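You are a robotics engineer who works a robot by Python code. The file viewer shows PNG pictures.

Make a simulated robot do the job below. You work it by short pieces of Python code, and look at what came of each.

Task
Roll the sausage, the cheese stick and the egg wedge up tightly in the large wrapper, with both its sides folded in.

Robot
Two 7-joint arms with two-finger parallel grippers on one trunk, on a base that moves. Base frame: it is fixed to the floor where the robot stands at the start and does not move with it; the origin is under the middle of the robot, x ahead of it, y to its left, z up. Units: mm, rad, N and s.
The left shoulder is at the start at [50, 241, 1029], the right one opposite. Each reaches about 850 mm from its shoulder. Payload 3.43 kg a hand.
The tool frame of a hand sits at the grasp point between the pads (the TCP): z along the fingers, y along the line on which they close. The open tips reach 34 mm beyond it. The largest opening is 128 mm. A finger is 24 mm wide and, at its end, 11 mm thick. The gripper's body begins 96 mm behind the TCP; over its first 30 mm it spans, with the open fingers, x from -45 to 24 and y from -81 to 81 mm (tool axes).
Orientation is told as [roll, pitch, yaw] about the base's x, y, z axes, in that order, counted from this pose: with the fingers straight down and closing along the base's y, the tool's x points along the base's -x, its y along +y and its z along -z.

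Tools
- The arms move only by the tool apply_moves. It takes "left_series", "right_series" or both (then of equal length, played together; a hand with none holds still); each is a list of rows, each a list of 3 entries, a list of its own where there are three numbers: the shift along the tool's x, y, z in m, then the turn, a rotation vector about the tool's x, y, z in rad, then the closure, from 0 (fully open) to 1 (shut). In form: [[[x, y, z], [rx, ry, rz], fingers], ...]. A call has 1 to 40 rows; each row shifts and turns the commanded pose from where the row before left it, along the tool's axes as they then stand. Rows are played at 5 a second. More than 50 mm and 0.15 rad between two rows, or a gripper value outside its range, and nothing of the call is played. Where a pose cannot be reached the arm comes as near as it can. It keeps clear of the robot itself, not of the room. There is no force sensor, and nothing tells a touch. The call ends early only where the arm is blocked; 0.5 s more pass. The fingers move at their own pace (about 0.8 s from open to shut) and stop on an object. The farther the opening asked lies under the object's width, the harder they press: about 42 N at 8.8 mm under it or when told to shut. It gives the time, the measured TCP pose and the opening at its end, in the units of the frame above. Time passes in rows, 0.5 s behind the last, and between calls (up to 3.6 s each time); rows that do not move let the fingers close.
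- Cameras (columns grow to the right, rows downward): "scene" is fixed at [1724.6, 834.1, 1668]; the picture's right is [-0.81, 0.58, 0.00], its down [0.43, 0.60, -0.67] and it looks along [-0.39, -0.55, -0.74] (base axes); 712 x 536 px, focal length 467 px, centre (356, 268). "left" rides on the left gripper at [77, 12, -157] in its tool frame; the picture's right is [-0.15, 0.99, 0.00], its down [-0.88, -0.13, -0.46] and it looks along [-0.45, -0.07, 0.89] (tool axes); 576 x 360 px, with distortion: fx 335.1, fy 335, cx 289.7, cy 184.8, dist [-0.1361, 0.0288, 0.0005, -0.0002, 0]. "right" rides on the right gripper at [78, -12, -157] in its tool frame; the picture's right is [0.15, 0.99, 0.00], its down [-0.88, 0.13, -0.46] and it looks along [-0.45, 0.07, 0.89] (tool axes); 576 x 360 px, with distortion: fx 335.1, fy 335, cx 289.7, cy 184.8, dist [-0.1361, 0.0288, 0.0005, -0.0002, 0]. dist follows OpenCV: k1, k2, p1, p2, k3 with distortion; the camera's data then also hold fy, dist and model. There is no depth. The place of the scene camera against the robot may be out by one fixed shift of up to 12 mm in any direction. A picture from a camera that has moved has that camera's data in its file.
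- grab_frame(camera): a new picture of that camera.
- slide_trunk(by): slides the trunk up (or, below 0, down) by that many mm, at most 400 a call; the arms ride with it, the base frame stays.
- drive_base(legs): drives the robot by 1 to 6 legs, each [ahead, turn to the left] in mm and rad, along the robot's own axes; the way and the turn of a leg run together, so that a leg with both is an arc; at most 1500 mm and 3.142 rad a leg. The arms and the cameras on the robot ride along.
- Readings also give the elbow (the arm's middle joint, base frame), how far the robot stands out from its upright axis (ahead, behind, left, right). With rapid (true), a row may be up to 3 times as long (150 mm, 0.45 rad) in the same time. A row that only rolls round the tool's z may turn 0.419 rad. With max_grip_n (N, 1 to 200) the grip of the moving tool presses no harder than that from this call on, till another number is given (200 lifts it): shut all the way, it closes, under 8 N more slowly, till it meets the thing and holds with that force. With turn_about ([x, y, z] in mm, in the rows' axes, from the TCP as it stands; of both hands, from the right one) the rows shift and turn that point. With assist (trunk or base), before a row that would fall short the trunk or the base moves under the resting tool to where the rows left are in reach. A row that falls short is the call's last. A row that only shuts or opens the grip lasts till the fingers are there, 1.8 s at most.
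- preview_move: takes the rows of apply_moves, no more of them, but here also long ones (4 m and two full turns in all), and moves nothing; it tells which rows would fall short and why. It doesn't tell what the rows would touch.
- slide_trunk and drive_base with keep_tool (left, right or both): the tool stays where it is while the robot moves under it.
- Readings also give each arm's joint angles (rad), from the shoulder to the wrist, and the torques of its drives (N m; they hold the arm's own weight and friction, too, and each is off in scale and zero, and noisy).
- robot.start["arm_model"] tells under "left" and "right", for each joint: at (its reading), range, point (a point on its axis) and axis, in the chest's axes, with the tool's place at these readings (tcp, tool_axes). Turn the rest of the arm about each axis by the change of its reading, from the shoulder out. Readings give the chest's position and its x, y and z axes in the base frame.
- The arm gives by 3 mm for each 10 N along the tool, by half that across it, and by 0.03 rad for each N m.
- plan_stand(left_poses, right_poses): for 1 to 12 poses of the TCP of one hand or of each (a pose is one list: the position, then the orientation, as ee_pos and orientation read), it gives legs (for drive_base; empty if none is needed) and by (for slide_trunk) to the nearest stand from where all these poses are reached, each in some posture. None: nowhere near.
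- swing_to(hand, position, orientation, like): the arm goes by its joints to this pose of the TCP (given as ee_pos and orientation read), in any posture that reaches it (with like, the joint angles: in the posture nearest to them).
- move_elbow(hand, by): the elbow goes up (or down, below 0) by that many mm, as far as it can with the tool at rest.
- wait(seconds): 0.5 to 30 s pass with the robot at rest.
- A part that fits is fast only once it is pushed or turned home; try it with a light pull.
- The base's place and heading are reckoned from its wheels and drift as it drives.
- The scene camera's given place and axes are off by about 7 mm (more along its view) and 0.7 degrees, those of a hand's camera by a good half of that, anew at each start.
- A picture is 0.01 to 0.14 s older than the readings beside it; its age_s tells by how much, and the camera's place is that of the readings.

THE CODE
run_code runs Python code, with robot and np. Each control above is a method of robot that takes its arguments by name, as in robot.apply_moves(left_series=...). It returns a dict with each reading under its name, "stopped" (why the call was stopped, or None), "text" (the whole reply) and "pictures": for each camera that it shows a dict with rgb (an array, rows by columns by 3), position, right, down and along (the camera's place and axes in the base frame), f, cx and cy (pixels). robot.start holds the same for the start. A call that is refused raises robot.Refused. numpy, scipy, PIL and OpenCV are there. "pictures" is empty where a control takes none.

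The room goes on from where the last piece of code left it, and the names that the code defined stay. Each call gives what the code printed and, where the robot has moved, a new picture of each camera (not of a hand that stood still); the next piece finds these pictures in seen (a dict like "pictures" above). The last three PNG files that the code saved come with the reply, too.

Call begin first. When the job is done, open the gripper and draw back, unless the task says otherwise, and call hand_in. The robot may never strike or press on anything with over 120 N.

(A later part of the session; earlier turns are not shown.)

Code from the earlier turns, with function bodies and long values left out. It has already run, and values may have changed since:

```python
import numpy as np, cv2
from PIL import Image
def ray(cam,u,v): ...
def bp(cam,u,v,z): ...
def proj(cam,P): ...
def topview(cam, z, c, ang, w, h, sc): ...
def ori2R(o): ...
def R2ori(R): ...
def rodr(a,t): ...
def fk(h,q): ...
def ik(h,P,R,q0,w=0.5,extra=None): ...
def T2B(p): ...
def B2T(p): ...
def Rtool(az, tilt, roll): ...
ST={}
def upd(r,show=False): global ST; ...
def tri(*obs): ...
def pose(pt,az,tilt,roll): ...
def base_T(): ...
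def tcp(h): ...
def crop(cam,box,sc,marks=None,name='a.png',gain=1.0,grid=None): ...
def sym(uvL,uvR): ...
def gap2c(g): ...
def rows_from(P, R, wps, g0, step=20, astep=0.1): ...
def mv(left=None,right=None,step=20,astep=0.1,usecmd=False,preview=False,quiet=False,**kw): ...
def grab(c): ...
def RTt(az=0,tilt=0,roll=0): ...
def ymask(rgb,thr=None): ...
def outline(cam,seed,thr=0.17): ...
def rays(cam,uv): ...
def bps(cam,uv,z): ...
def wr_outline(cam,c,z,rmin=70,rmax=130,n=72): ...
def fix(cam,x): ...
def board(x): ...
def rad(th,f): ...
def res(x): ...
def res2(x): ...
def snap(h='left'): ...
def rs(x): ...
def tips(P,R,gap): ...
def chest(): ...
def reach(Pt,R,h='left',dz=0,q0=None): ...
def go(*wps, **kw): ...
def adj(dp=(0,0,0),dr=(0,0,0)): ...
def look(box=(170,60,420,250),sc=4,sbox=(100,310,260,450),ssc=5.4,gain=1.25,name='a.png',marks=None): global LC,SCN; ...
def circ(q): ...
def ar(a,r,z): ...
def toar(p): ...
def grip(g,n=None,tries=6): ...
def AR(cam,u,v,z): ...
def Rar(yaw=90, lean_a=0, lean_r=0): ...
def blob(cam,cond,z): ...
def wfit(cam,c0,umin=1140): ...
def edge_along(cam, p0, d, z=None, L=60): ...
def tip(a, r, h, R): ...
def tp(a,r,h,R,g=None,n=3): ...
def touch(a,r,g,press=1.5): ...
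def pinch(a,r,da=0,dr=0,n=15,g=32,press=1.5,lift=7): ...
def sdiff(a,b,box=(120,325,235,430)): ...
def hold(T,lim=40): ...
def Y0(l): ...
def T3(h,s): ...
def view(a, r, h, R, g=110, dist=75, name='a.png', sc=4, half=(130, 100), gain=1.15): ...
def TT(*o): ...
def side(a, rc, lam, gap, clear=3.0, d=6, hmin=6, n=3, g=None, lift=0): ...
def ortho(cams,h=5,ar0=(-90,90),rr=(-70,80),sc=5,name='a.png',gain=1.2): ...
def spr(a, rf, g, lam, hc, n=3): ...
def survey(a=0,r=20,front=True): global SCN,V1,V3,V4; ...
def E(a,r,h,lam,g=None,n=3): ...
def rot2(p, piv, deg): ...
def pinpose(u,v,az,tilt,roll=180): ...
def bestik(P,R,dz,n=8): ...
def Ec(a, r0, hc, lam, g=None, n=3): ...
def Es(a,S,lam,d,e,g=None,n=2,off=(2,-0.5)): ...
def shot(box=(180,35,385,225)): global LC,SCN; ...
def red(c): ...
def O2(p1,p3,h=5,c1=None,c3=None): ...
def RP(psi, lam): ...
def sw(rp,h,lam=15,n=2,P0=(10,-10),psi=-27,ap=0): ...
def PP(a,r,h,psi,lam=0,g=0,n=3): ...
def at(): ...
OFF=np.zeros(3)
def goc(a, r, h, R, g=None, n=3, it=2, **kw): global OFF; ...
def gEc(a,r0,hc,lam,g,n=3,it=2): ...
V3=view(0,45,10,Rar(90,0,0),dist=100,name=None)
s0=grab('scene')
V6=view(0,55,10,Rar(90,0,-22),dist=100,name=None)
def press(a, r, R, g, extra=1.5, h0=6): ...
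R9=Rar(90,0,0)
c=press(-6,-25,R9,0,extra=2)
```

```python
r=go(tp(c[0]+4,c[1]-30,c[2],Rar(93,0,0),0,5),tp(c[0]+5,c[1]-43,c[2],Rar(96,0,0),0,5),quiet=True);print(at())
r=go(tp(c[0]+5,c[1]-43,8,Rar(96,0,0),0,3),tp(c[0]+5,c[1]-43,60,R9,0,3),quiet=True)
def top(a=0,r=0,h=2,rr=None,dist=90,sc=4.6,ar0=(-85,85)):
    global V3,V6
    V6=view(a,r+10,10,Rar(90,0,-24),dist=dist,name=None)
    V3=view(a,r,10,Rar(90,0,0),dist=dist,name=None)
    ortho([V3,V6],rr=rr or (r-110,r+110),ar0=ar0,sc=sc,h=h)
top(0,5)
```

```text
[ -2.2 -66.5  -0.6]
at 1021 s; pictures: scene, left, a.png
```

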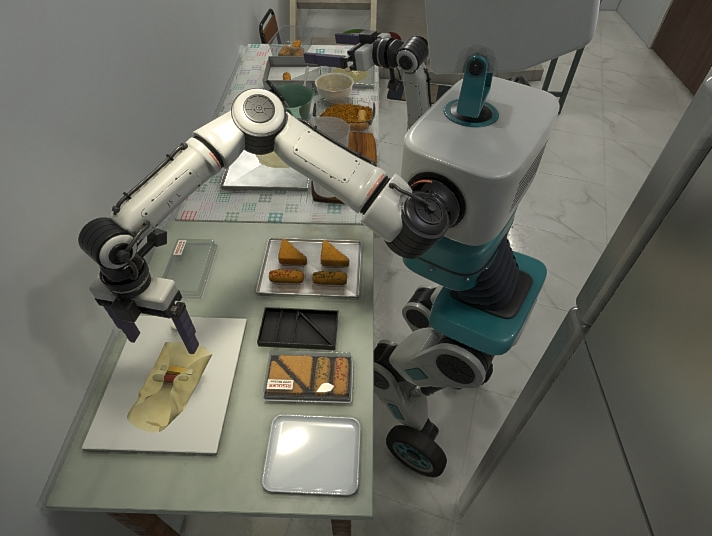

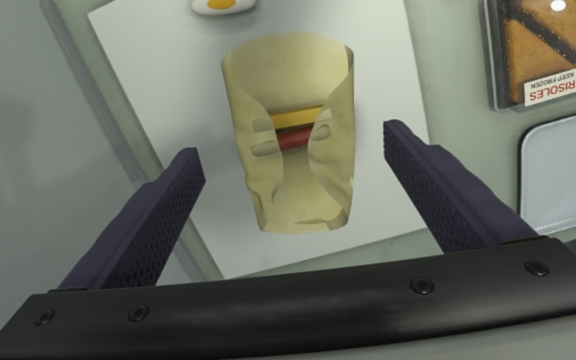

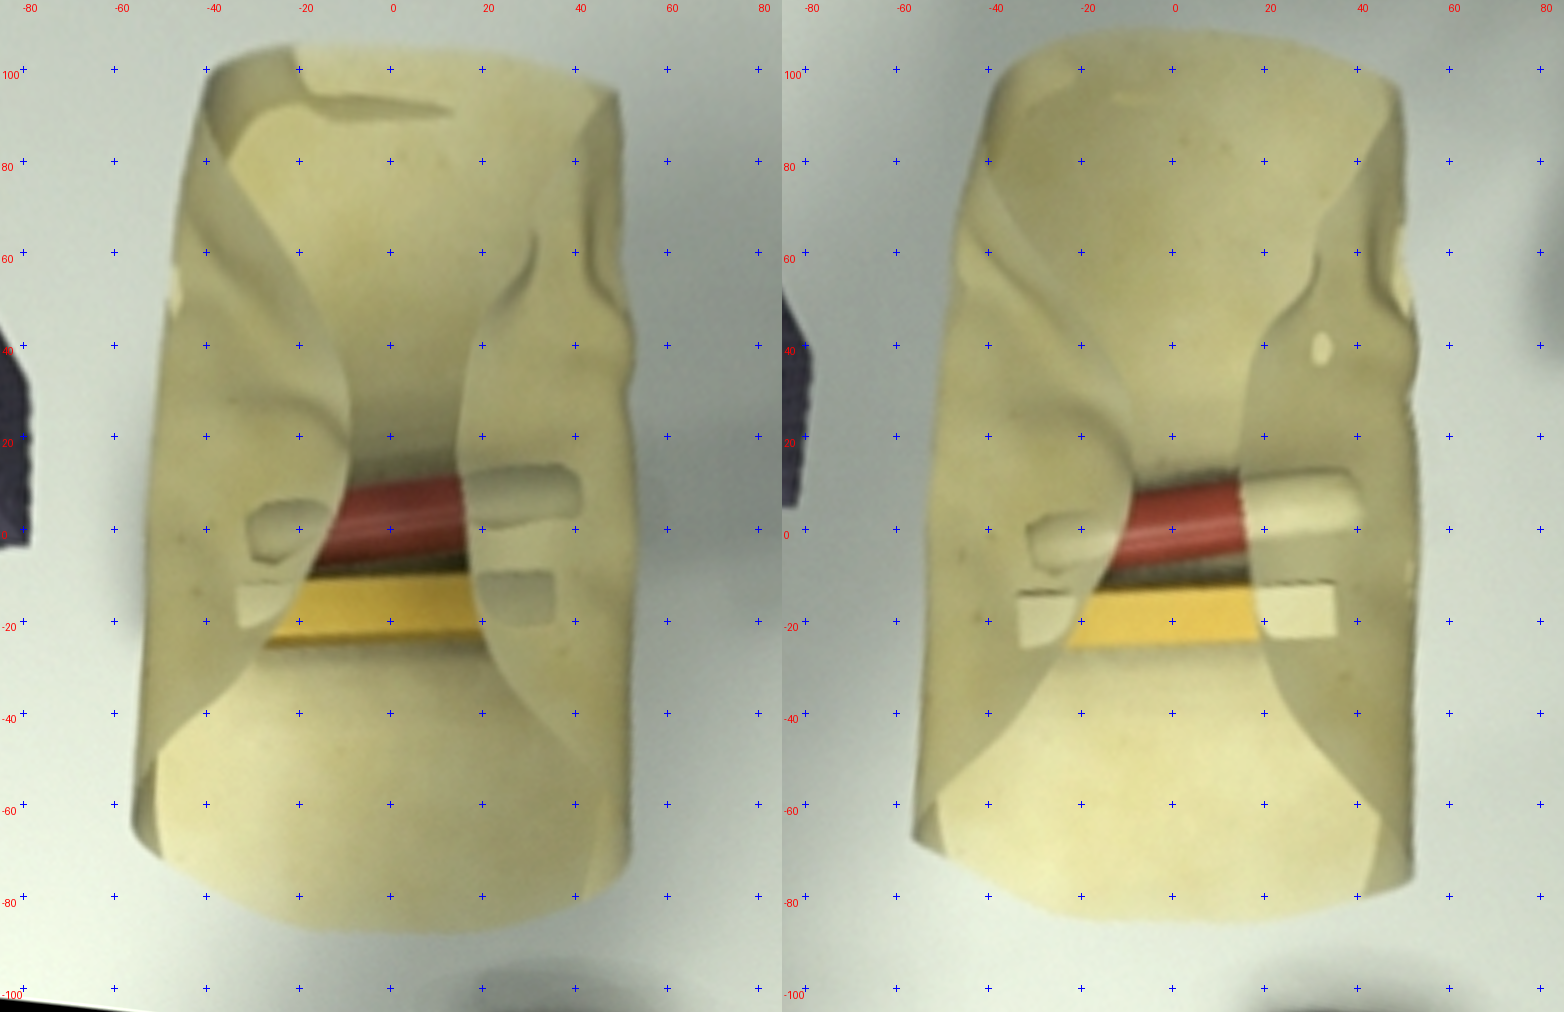

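```python
goc(-40+3,29,35,R9,70,n=4,it=1)
goc(-40+3,29,5.5,R9,70,n=4)
goc(-40+4,14.2,5.5,R9,70,n=6)
look(box=(130,60,380,260),sc=3.6,sbox=(120,325,240,425),ssc=7.3,name='b.png')
goc(-40+4,19,6,R9,70,n=2,it=1)
goc(-40+4,19,50,R9,70,n=4,it=1)
V6=view(0,0,10,Rar(90,0,-24),dist=55,name=None)
r=go(tp(40,-110,90,Y0(0),60,4),quiet=True,astep=0.14)
cG=view(41,-118,6,Y0(0),g=60,dist=45,name=None)
ortho([cG],rr=(-150,-80),ar0=(0,85),sc=8,h=6,name='c.png')
ortho([V6],rr=(-50,40),ar0=(-70,70),sc=7,h=12)
```

```text
at [-36.9  28.   35.5] off [-0.2  1.9  0.5] gap 69.7
at [-37.4  28.9   4.6] off [-1.2  1.9  0.7] gap 69.7
at [-35.4  13.9   5.9] off [-0.6  2.8  0.6] gap 69.7
at [-36.   18.9   5. ] off [-0.6  2.7 -0.4] gap 69.7
at [-37.1  18.8  51.2] off [-1.7  2.5  0.8] gap 69.7
at 1034 s; pictures: scene, left, b.png, c.png, a.png
```

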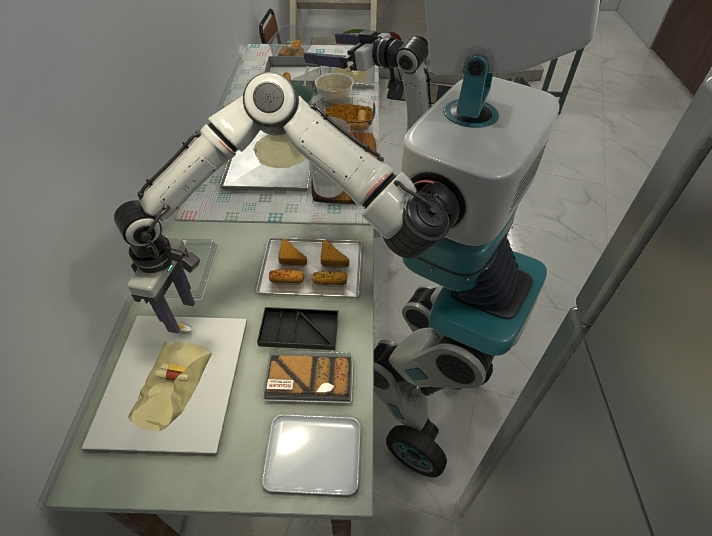

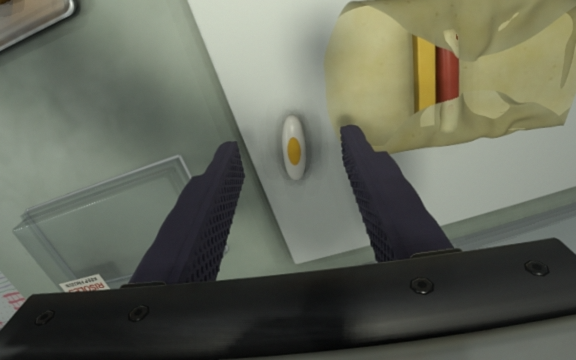

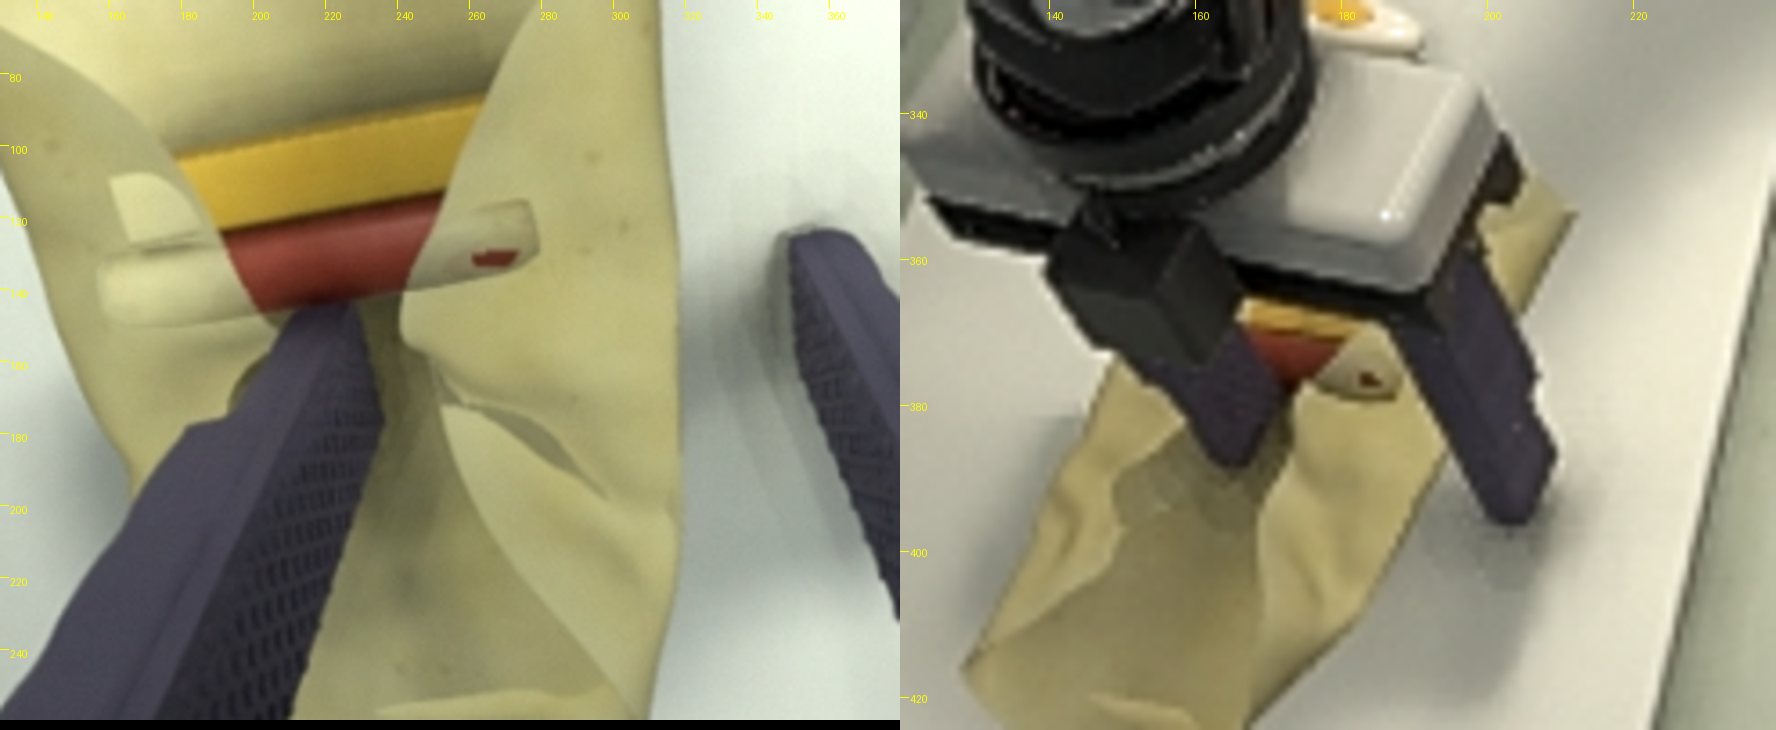

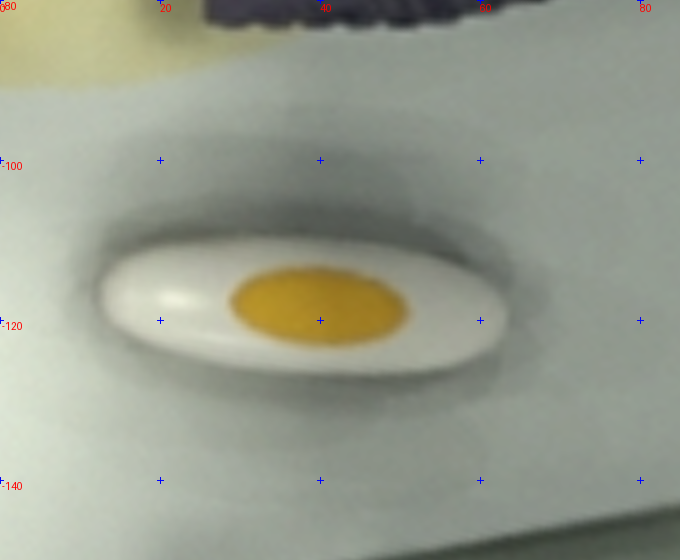

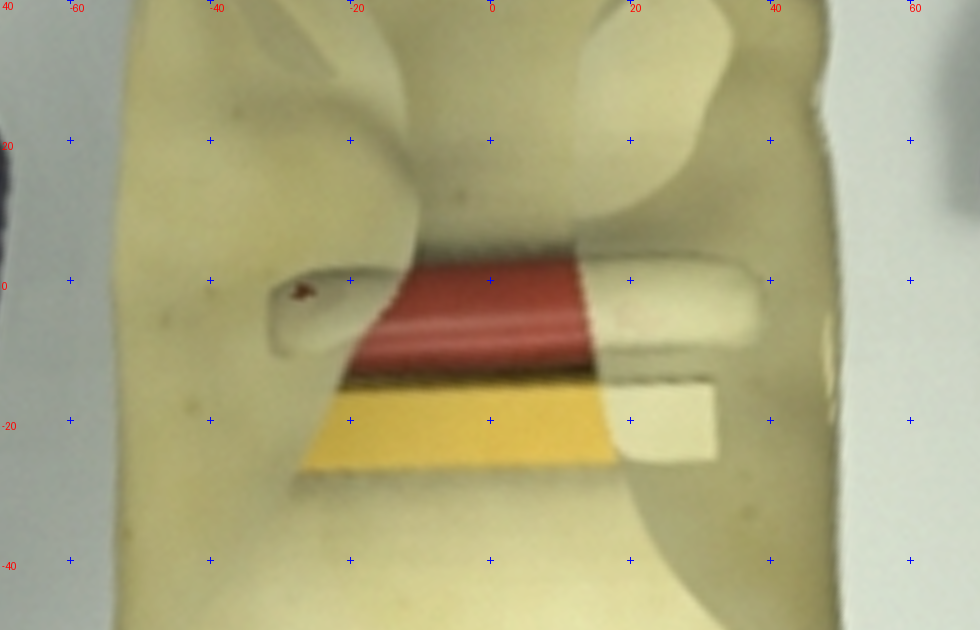

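```python
RG=RP(-2.5,0)
goc(38.3,-118.3,16,RG,28,n=4)
goc(38.3,-118.3,3.5,RG,28,it=3)
grip(6,4);hG=at()[2]
r=go(tp(38,-118,45,RG,6,4),tp(-2,-19,50,Y0(7),6,8),quiet=True)
goc(-2,-16.5,24,Y0(7),6,n=4)
look(box=(190,60,400,260),sc=3.6,sbox=(120,325,240,425),ssc=7.3)
```

```text
at [  39.  -117.2   14.7] off [-1.5  1.5 -0.4] gap 28.5
at [  37.7 -117.4    3.4] off [-1.8  1.8  1.6] gap 28.5
gap 16.3
at [ -0.8 -17.   23.8] off [0.3 2.  0.2] gap 16.3
at 1045 s; pictures: scene, left, a.png
```

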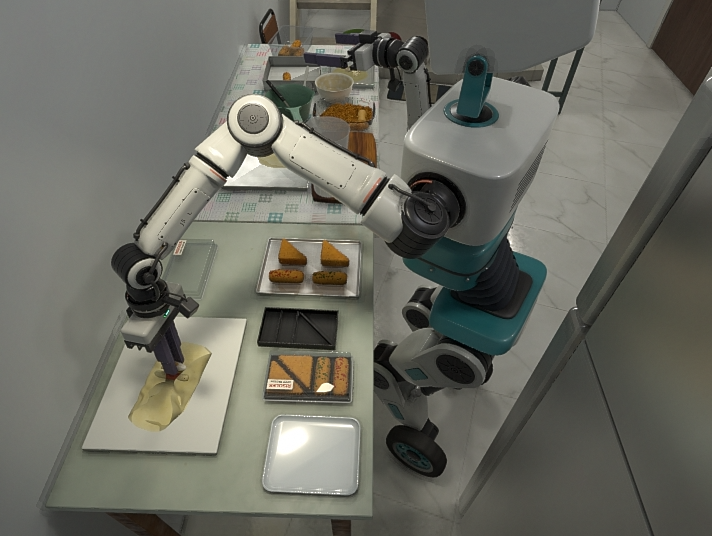

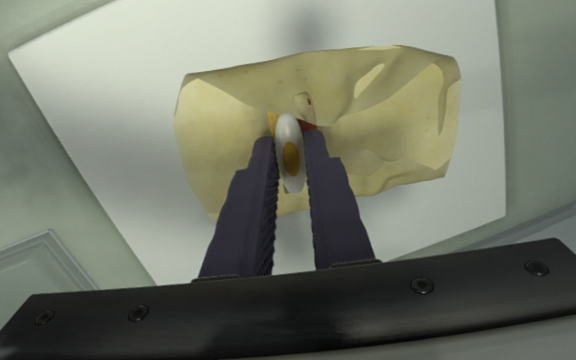

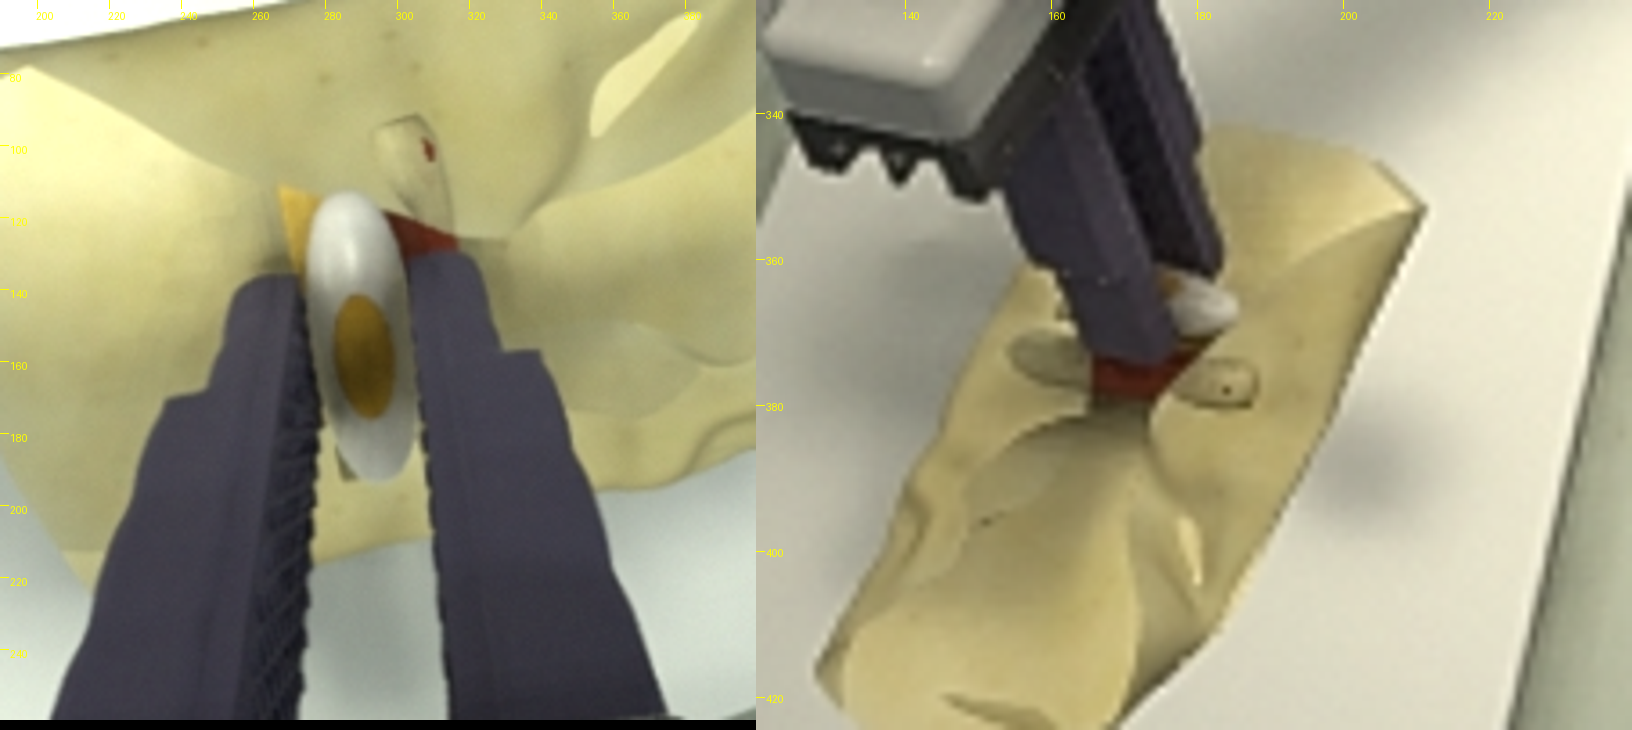

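```python
goc(-2,-16.2,19,Y0(7),6,n=3,it=1)
goc(-2,-16.2,16.8,Y0(7),6,n=3)
grip(23,4)
c=np.array([-2,-16.2,16.8])-OFF
r=go(tp(c[0],c[1]-1,c[2]+8,Y0(7),24,4),tp(c[0],c[1]-4,60,Y0(7),30,4),quiet=True)
V1=view(0,-15,15,Y0(0),dist=45,name=None)
V5=view(0,-15,15,Rar(0,40,0),dist=55,name=None)
a=crop(V1,(210,70,380,230),5.5,name=None,gain=1.2,grid=10);b=crop(V5,(210,70,380,230),5.5,name=None,gain=1.2,grid=10)
def two(a,b,name='a.png'):
    I=Image.new('RGB',(a.width+b.width,max(a.height,b.height)));I.paste(a,(0,0));I.paste(b,(a.width,0));I.save(name)
two(a,b)
```

```text
at [ -3.2 -17.3  18.7] off [-0.9  0.9 -0.1] gap 16.3
at [ -1.9 -15.8  17.2] off [-1.6  1.8  0.9] gap 16.3
gap 23.5
at 1052 s; pictures: scene, left, a.png
```

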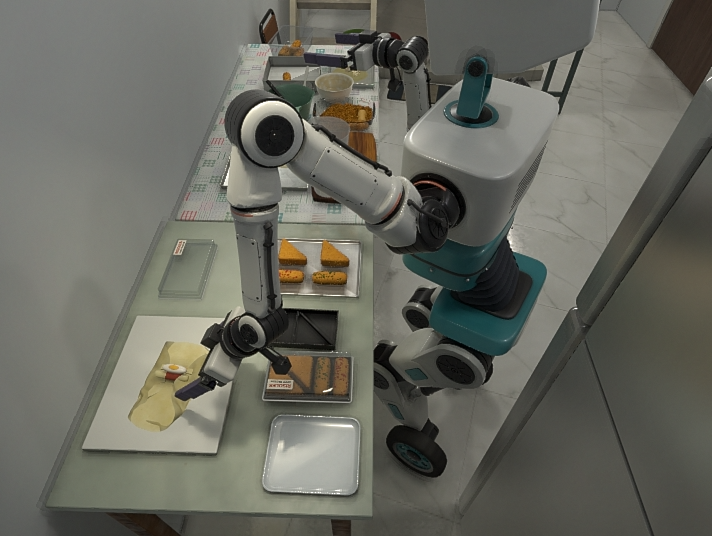

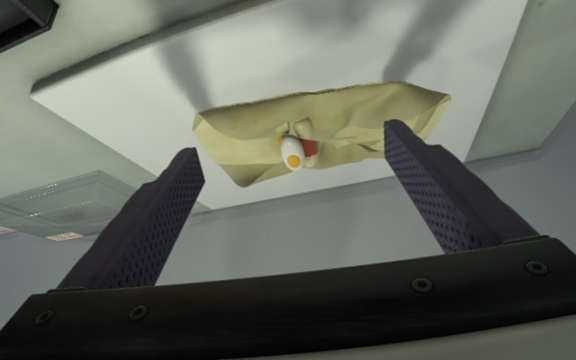

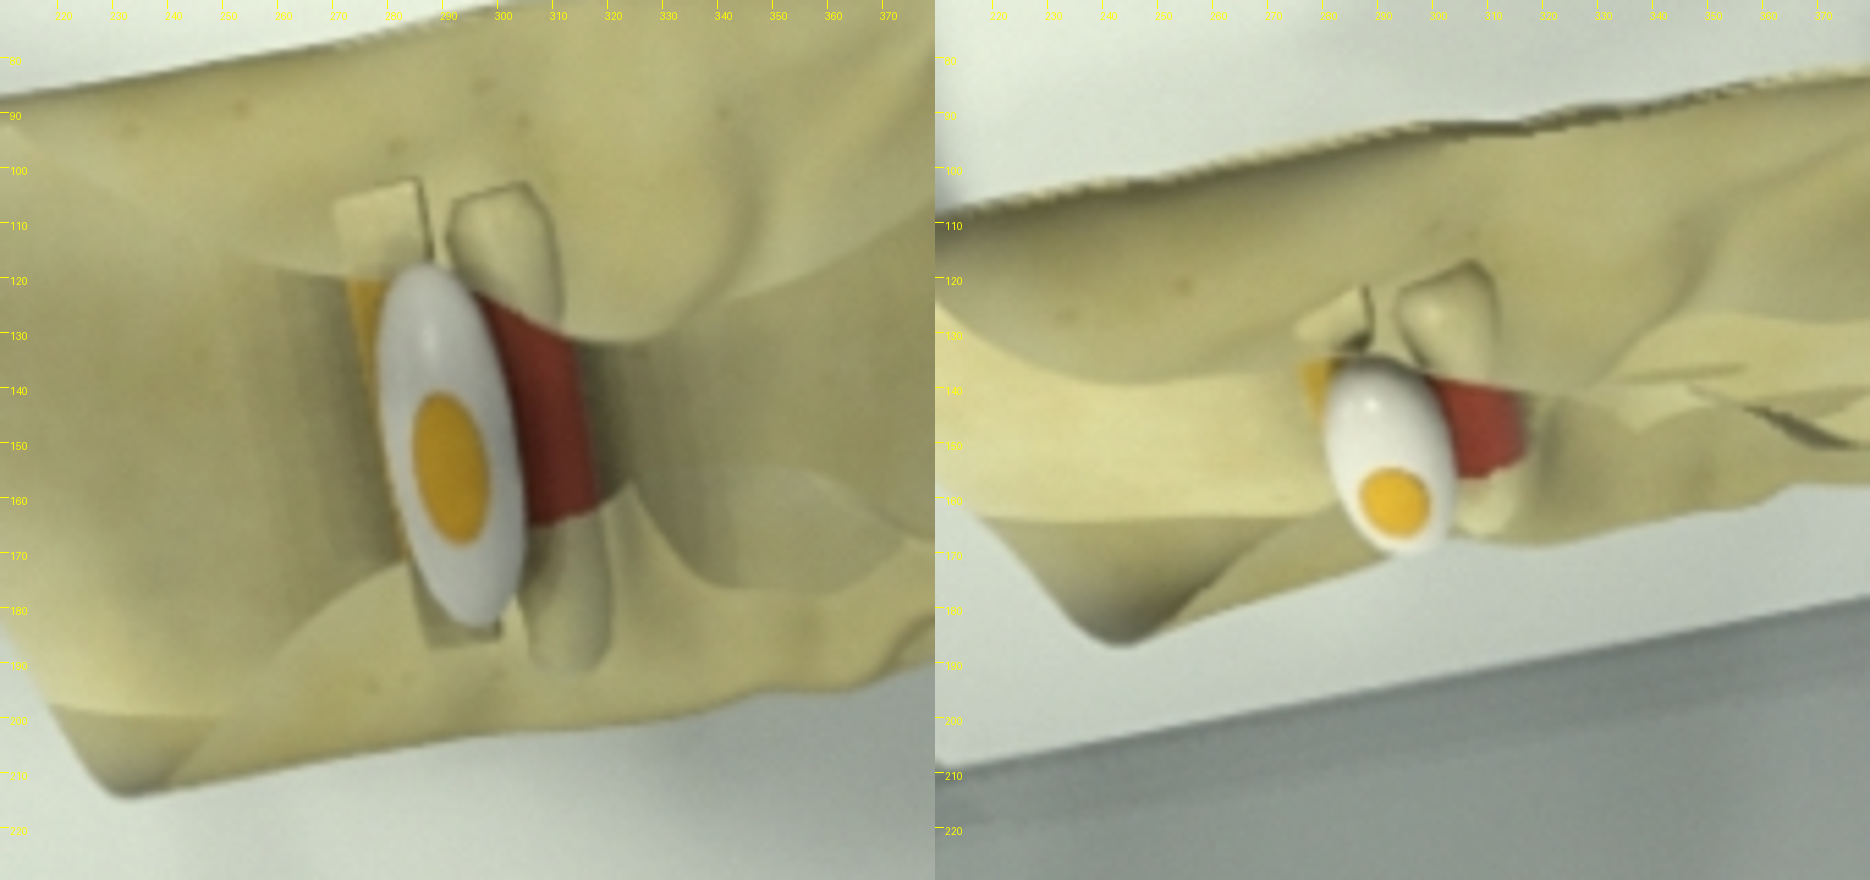

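```python
from scipy.optimize import minimize
def sdf(x,y):
    # x=0 at the cheese's front face; pile grown by 2 mm
    dS=np.hypot(x-21,y-7.5)-7.5
    qx,qy=np.abs(x-5.5)-5.5,np.abs(y-5.5)-5.5;dC=np.hypot(np.maximum(qx,0),np.maximum(qy,0))+np.minimum(np.maximum(qx,qy),0)
    k=np.hypot((x-10)/8.5,(y-17.5)/6);dG=(k-1)*7
    return np.minimum(np.minimum(dS,dC),dG)-1.5
def ela(L,Lb,N=36):
    ds=L/N;s=(np.arange(N)+.5)*ds
    th0=np.pi-np.clip(s/45*np.pi*1.05,0,np.pi*1.25)
    def xy(t): return 2+np.cumsum(np.cos(t))*ds,-1.5+np.cumsum(np.sin(t))*ds
    def En(t):
        x,y=xy(t);d=np.diff(np.r_[np.pi,t])
        return Lb**3*np.sum(d*d)/2/ds+np.sum(y)*ds+30*np.sum(np.minimum(sdf(x,y),0)**2)+30*np.sum(np.minimum(y+1.5,0)**2)
    t=minimize(En,th0,method='L-BFGS-B',options=dict(maxiter=3000,maxfun=200000)).x;x,y=xy(t)
    return np.round([x[-1],y[-1],x.min(),y.max()],1)
for Lb in (10,12,14,17):
    print(Lb,[(L,list(ela(L+2,Lb))) for L in (60,68,76,85)])
```

```text
10 [(60, [np.float64(-12.1), np.float64(-1.5), np.float64(-32.1), np.float64(7.6)]), (68, [np.float64(-19.8), np.float64(-1.5), np.float64(-39.9), np.float64(7.7)]), (76, [np.float64(36.6), np.float64(-1.6), np.float64(-5.9), np.float64(24.7)]), (85, [np.float64(48.6), np.float64(-1.7), np.float64(-5.6), np.float64(24.7)])]
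12 [(60, [np.float64(-60.0), np.float64(-1.5), np.float64(-60.0), np.float64(-1.5)]), (68, [np.float64(-10.8), np.float64(-1.5), np.float64(-34.6), np.float64(9.4)]), (76, [np.float64(36.2), np.float64(-1.5), np.float64(-6.1), np.float64(24.7)]), (85, [np.float64(47.6), np.float64(-1.7), np.float64(-6.7), np.float64(24.7)])]
14 [(60, [np.float64(-60.0), np.float64(-1.5), np.float64(-60.0), np.float64(-1.5)]), (68, [np.float64(-68.0), np.float64(-1.5), np.float64(-68.0), np.float64(-1.5)]), (76, [np.float64(36.0), np.float64(-0.7), np.float64(-6.6), np.float64(24.6)]), (85, [np.float64(45.0), np.float64(-1.7), np.float64(-8.1), np.float64(24.6)])]
17 [(60, [np.float64(-60.0), np.float64(-1.5), np.float64(-60.0), np.float64(-1.5)]), (68, [np.float64(-68.0), np.float64(-1.5), np.float64(-68.0), np.float64(-1.5)]), (76, [np.float64(35.4), np.float64(3.7), np.float64(-8.9), np.float64(24.7)]), (85, [np.float64(41.9), np.float64(-1.7), np.float64(-9.3), np.float64(24.7)])]
at 1052 s; pictures: none, as the robot has not moved
```

```python
def ela2(L,Lb,t0=None,N=30):
    ds=L/N
    def xy(t): return 2+np.cumsum(np.cos(t))*ds,-1.5+np.cumsum(np.sin(t))*ds
    def En(t):
        x,y=xy(t);d=np.diff(np.r_[np.pi,t])
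        return Lb**3*np.sum(d*d)/2/ds+np.sum(y)*ds+30*np.sum(np.minimum(sdf(x,y),0)**2)+30*np.sum(np.minimum(y+1.5,0)**2)
    t=t0 if t0 is not None else np.pi-np.clip((np.arange(N)+.5)*ds/45*np.pi*1.05,0,np.pi*1.25)
    for k in range(12):
        t=minimize(En,t,method='L-BFGS-B',bounds=[(v-.12,v+.12) for v in t],options=dict(maxiter=60)).x
    x,y=xy(t);return t,[round(float(v),1) for v in (x[-1],y[-1],x.min(),y.max())]
for Lb in (11,14,17):
    t=None;out=[]
    for L in (76,72,68,64,60,56):
        tn,o=ela2(L+2,Lb,None if t is None else np.interp((np.arange(30)+.5)*(L+2),(np.arange(30)+.5)*(L+6),t));t=tn;out.append((L,o))
    print(Lb,out)
```

```text
11 [(76, [36.4, -1.6, -6.1, 24.7]), (72, [34.3, 1.8, -6.0, 24.7]), (68, [20.2, 23.2, -17.5, 24.6]), (64, [-1.5, 7.7, -29.3, 10.9]), (60, [-21.3, 16.3, -36.3, 16.3]), (56, [-48.6, 11.5, -48.6, 11.5])]
14 [(76, [36.0, -1.2, -6.4, 24.6]), (72, [34.3, 4.8, -7.7, 24.7]), (68, [12.1, 25.2, -21.6, 25.2]), (64, [-15.1, 22.1, -33.7, 22.1]), (60, [-50.3, 15.7, -50.3, 15.7]), (56, [-56.0, -1.5, -56.0, -1.5])]
17 [(76, [36.0, 2.5, -8.2, 24.6]), (72, [11.2, 24.8, -23.7, 24.8]), (68, [-36.9, 31.6, -40.2, 31.6]), (64, [-63.3, 2.9, -63.3, 2.9]), (60, [-60.0, -1.5, -60.0, -1.5]), (56, [-56.0, -1.5, -56.0, -1.5])]
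at 1052 s; pictures: none, as the robot has not moved
```

```python
r=go(tp(-2,-50,70,Y0(7),21,4),quiet=True)
r=go(spr(0,-70.5,21,7,20,3),spr(0,-70.5,21,7,4,3),quiet=True);print(at())
r=go(spr(0,-70.5,21,7,-2.6,3),max_grip_n=200,quiet=True);print(at())
look(box=(210,60,420,260),sc=3.6,sbox=(120,325,240,425),ssc=7.3,name='b.png')
r=go(spr(0,-70.5,26,7,-2.6,3),spr(0,-70.5,31,6.5,-2.6,3),quiet=True);print(at())
look(box=(210,60,420,260),sc=3.6,sbox=(120,325,240,425),ssc=7.3)
```

```text
[  0.3 -51.7   9.6]
[ -0.3 -51.2   1.6]
[ -0.4 -48.4   3.3]
at 1059 s; pictures: scene, left, b.png, a.png
```

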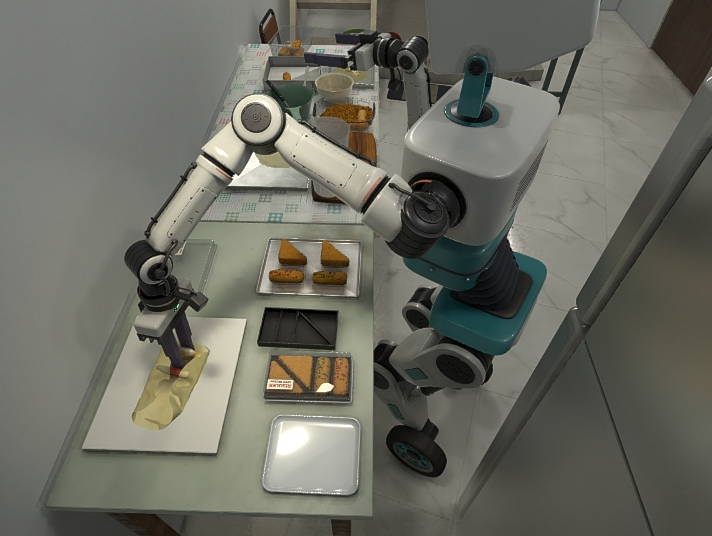

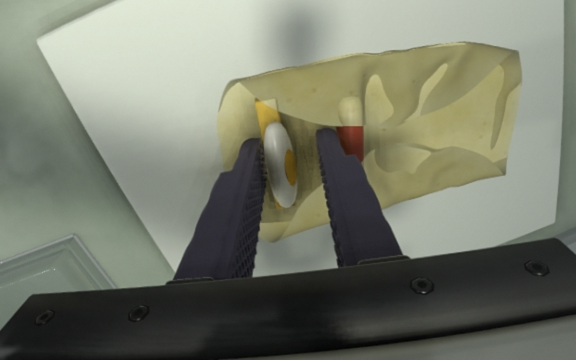

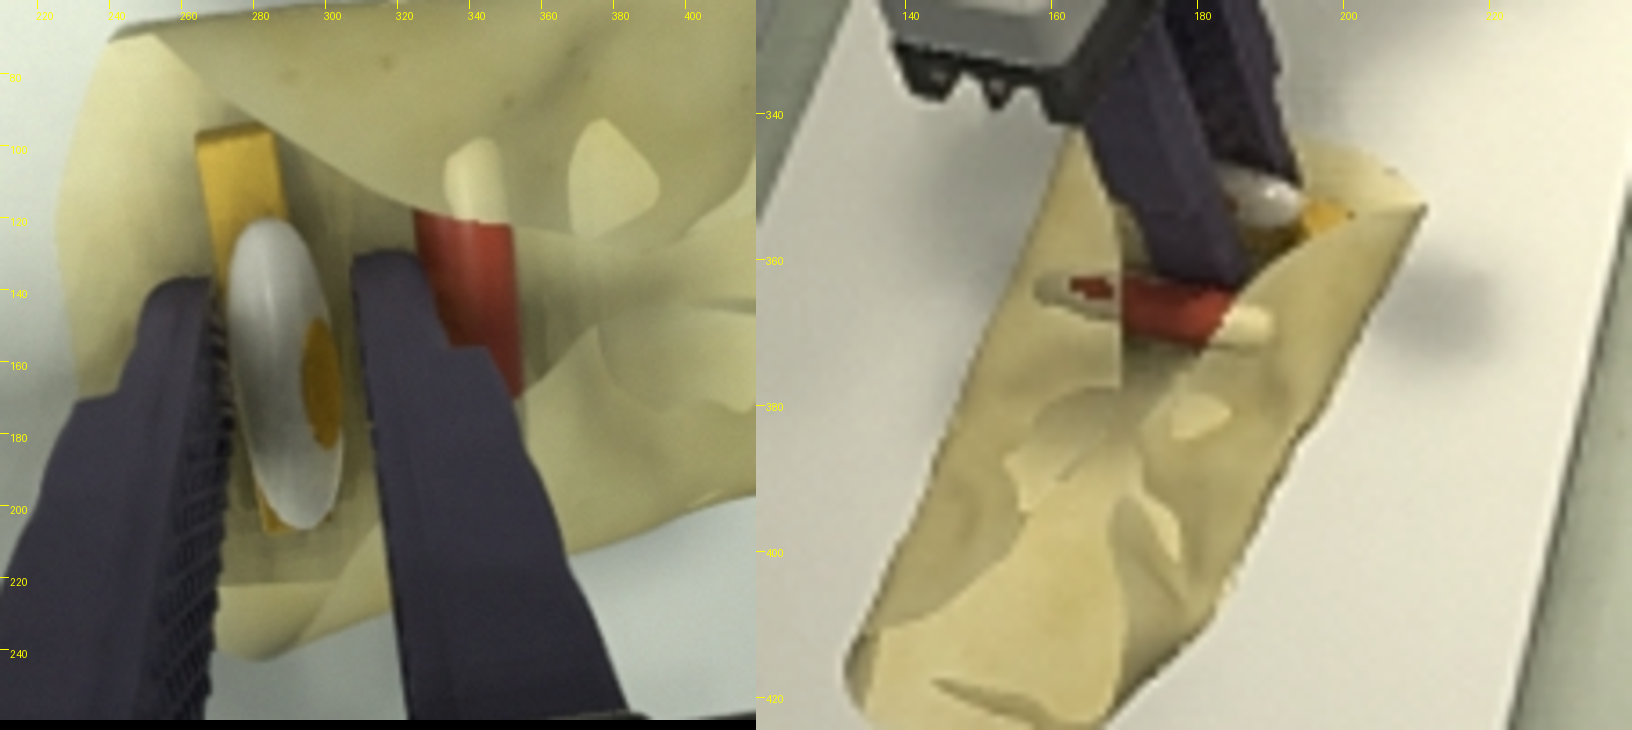

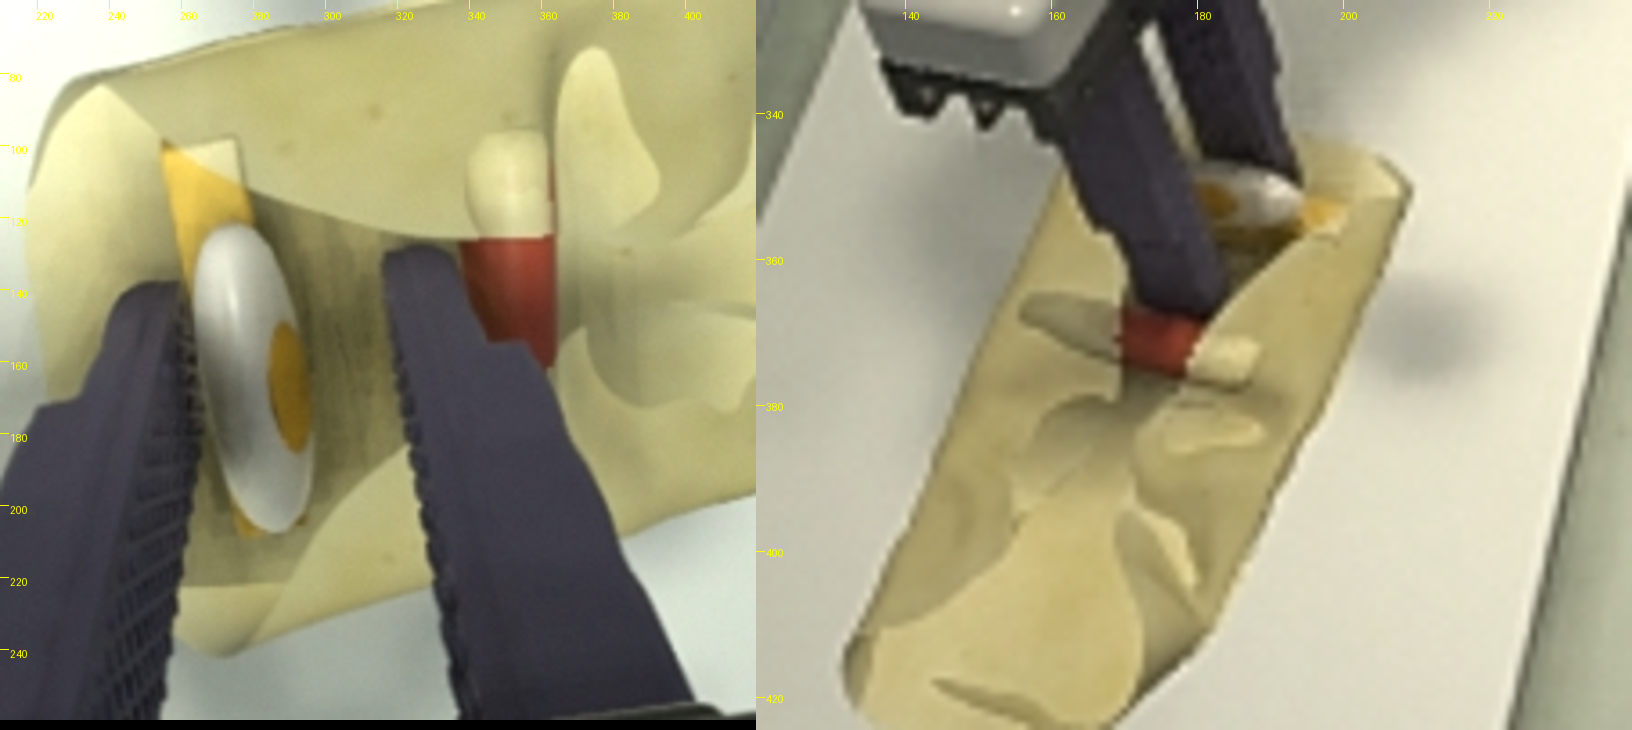

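```python
r=go(spr(0,-70.5,37,6,-2.8,4),spr(0,-70.5,43,5.5,-2.8,4),quiet=True);print(at(),ST['left_finger_gap'])
look(box=(200,60,430,260),sc=3.6,sbox=(120,325,240,425),ssc=7.3,name='b.png')
r=go(spr(0,-70.5,48,5,-2.8,4),spr(0,-70.5,53,5,-2.8,4),quiet=True);print(at(),ST['left_finger_gap'])
look(box=(200,60,430,260),sc=3.6,sbox=(120,325,240,425),ssc=7.3)
```

```text
[ -1.5 -42.1   3.7] 46.2
[  0.6 -36.9   3. ] 55.7
at 1065 s; pictures: scene, left, b.png, a.png
```

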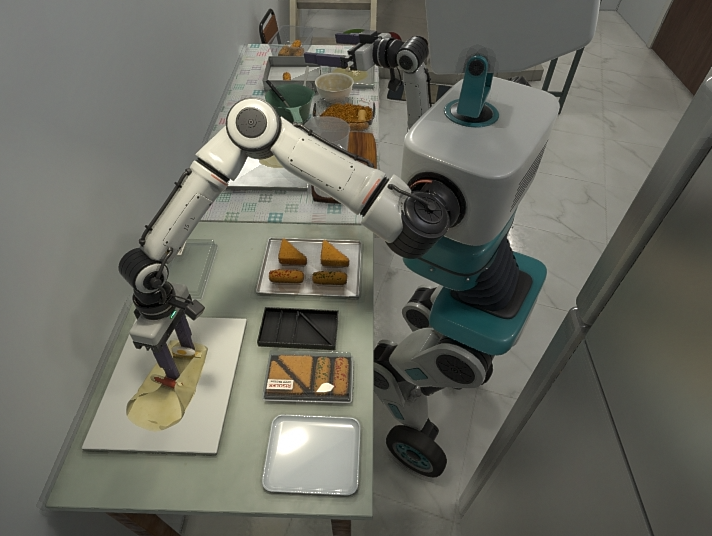

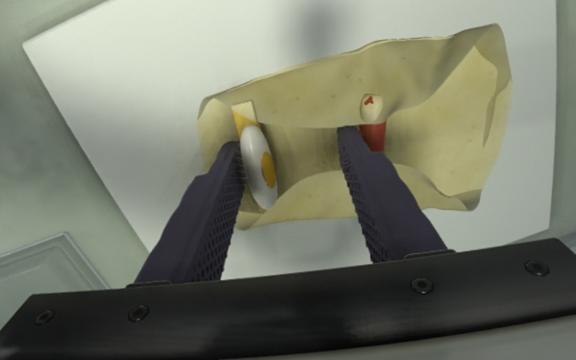

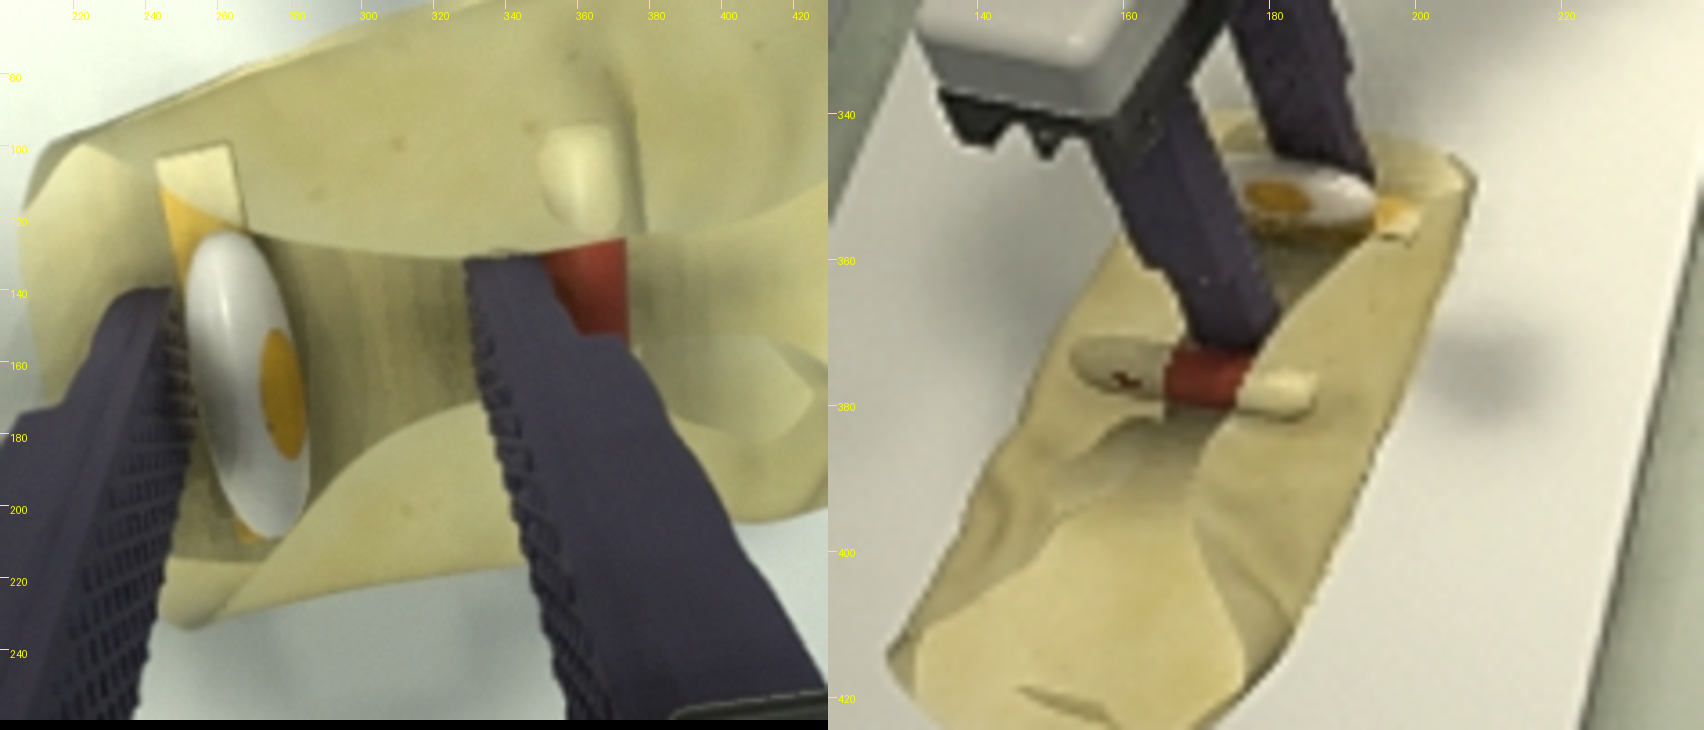

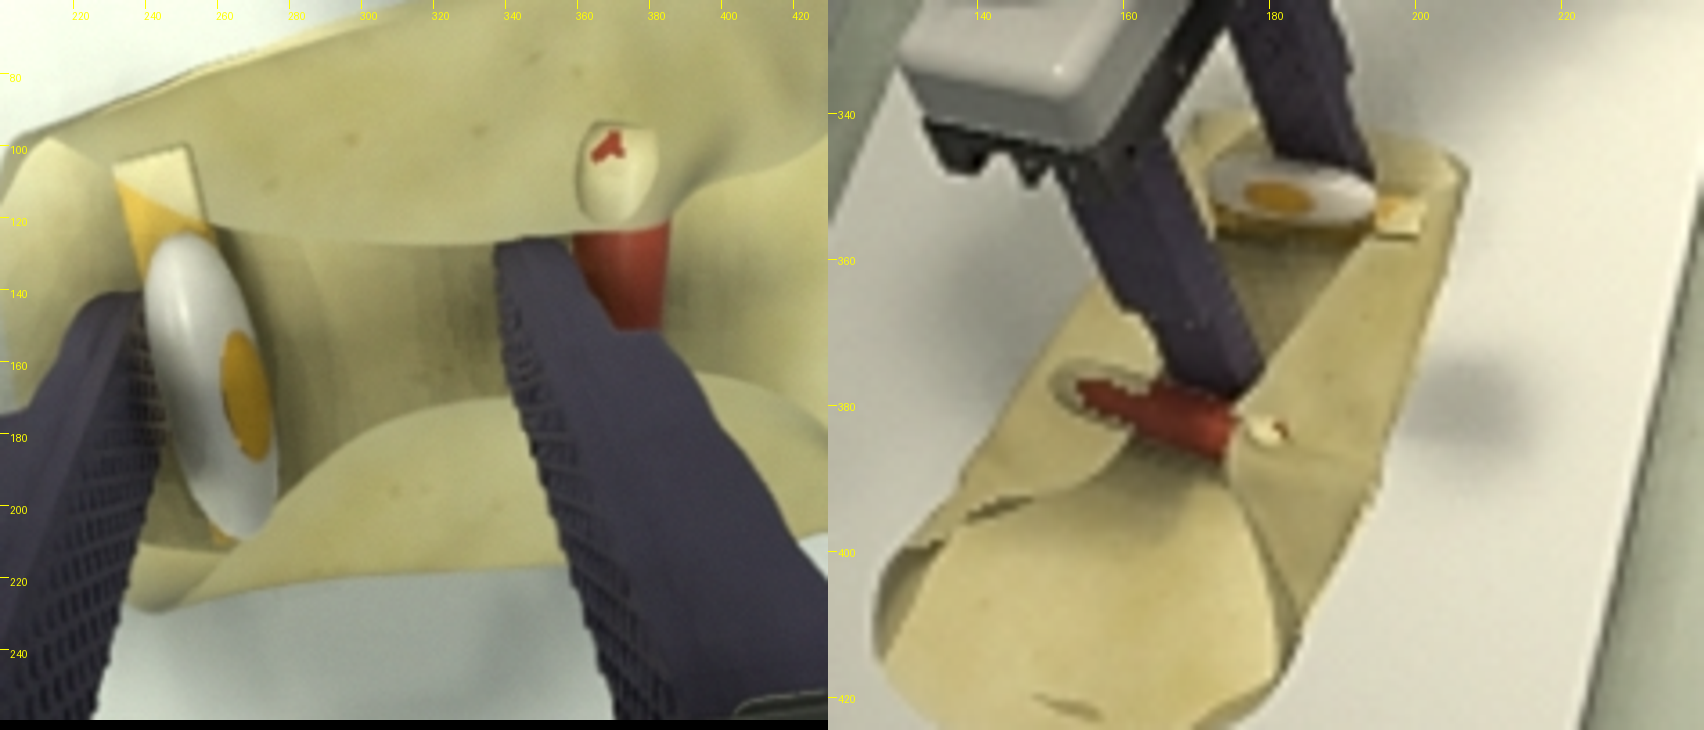

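```python
r=go(spr(0,-70.5,46,5,-2.8,4),quiet=True)
r=go(spr(0,-72,46,5,4,3),spr(0,-74,48,5,40,5),quiet=True);print(at(),ST['left_finger_gap'])
r=go(tp(0,-10,95,R9,110,3),quiet=True,astep=0.14)
top(0,-5,h=10,dist=70,rr=(-100,110))
```

```text
[ -0.7 -42.1  43.4] 47.6
at 1074 s; pictures: scene, left, a.png
```

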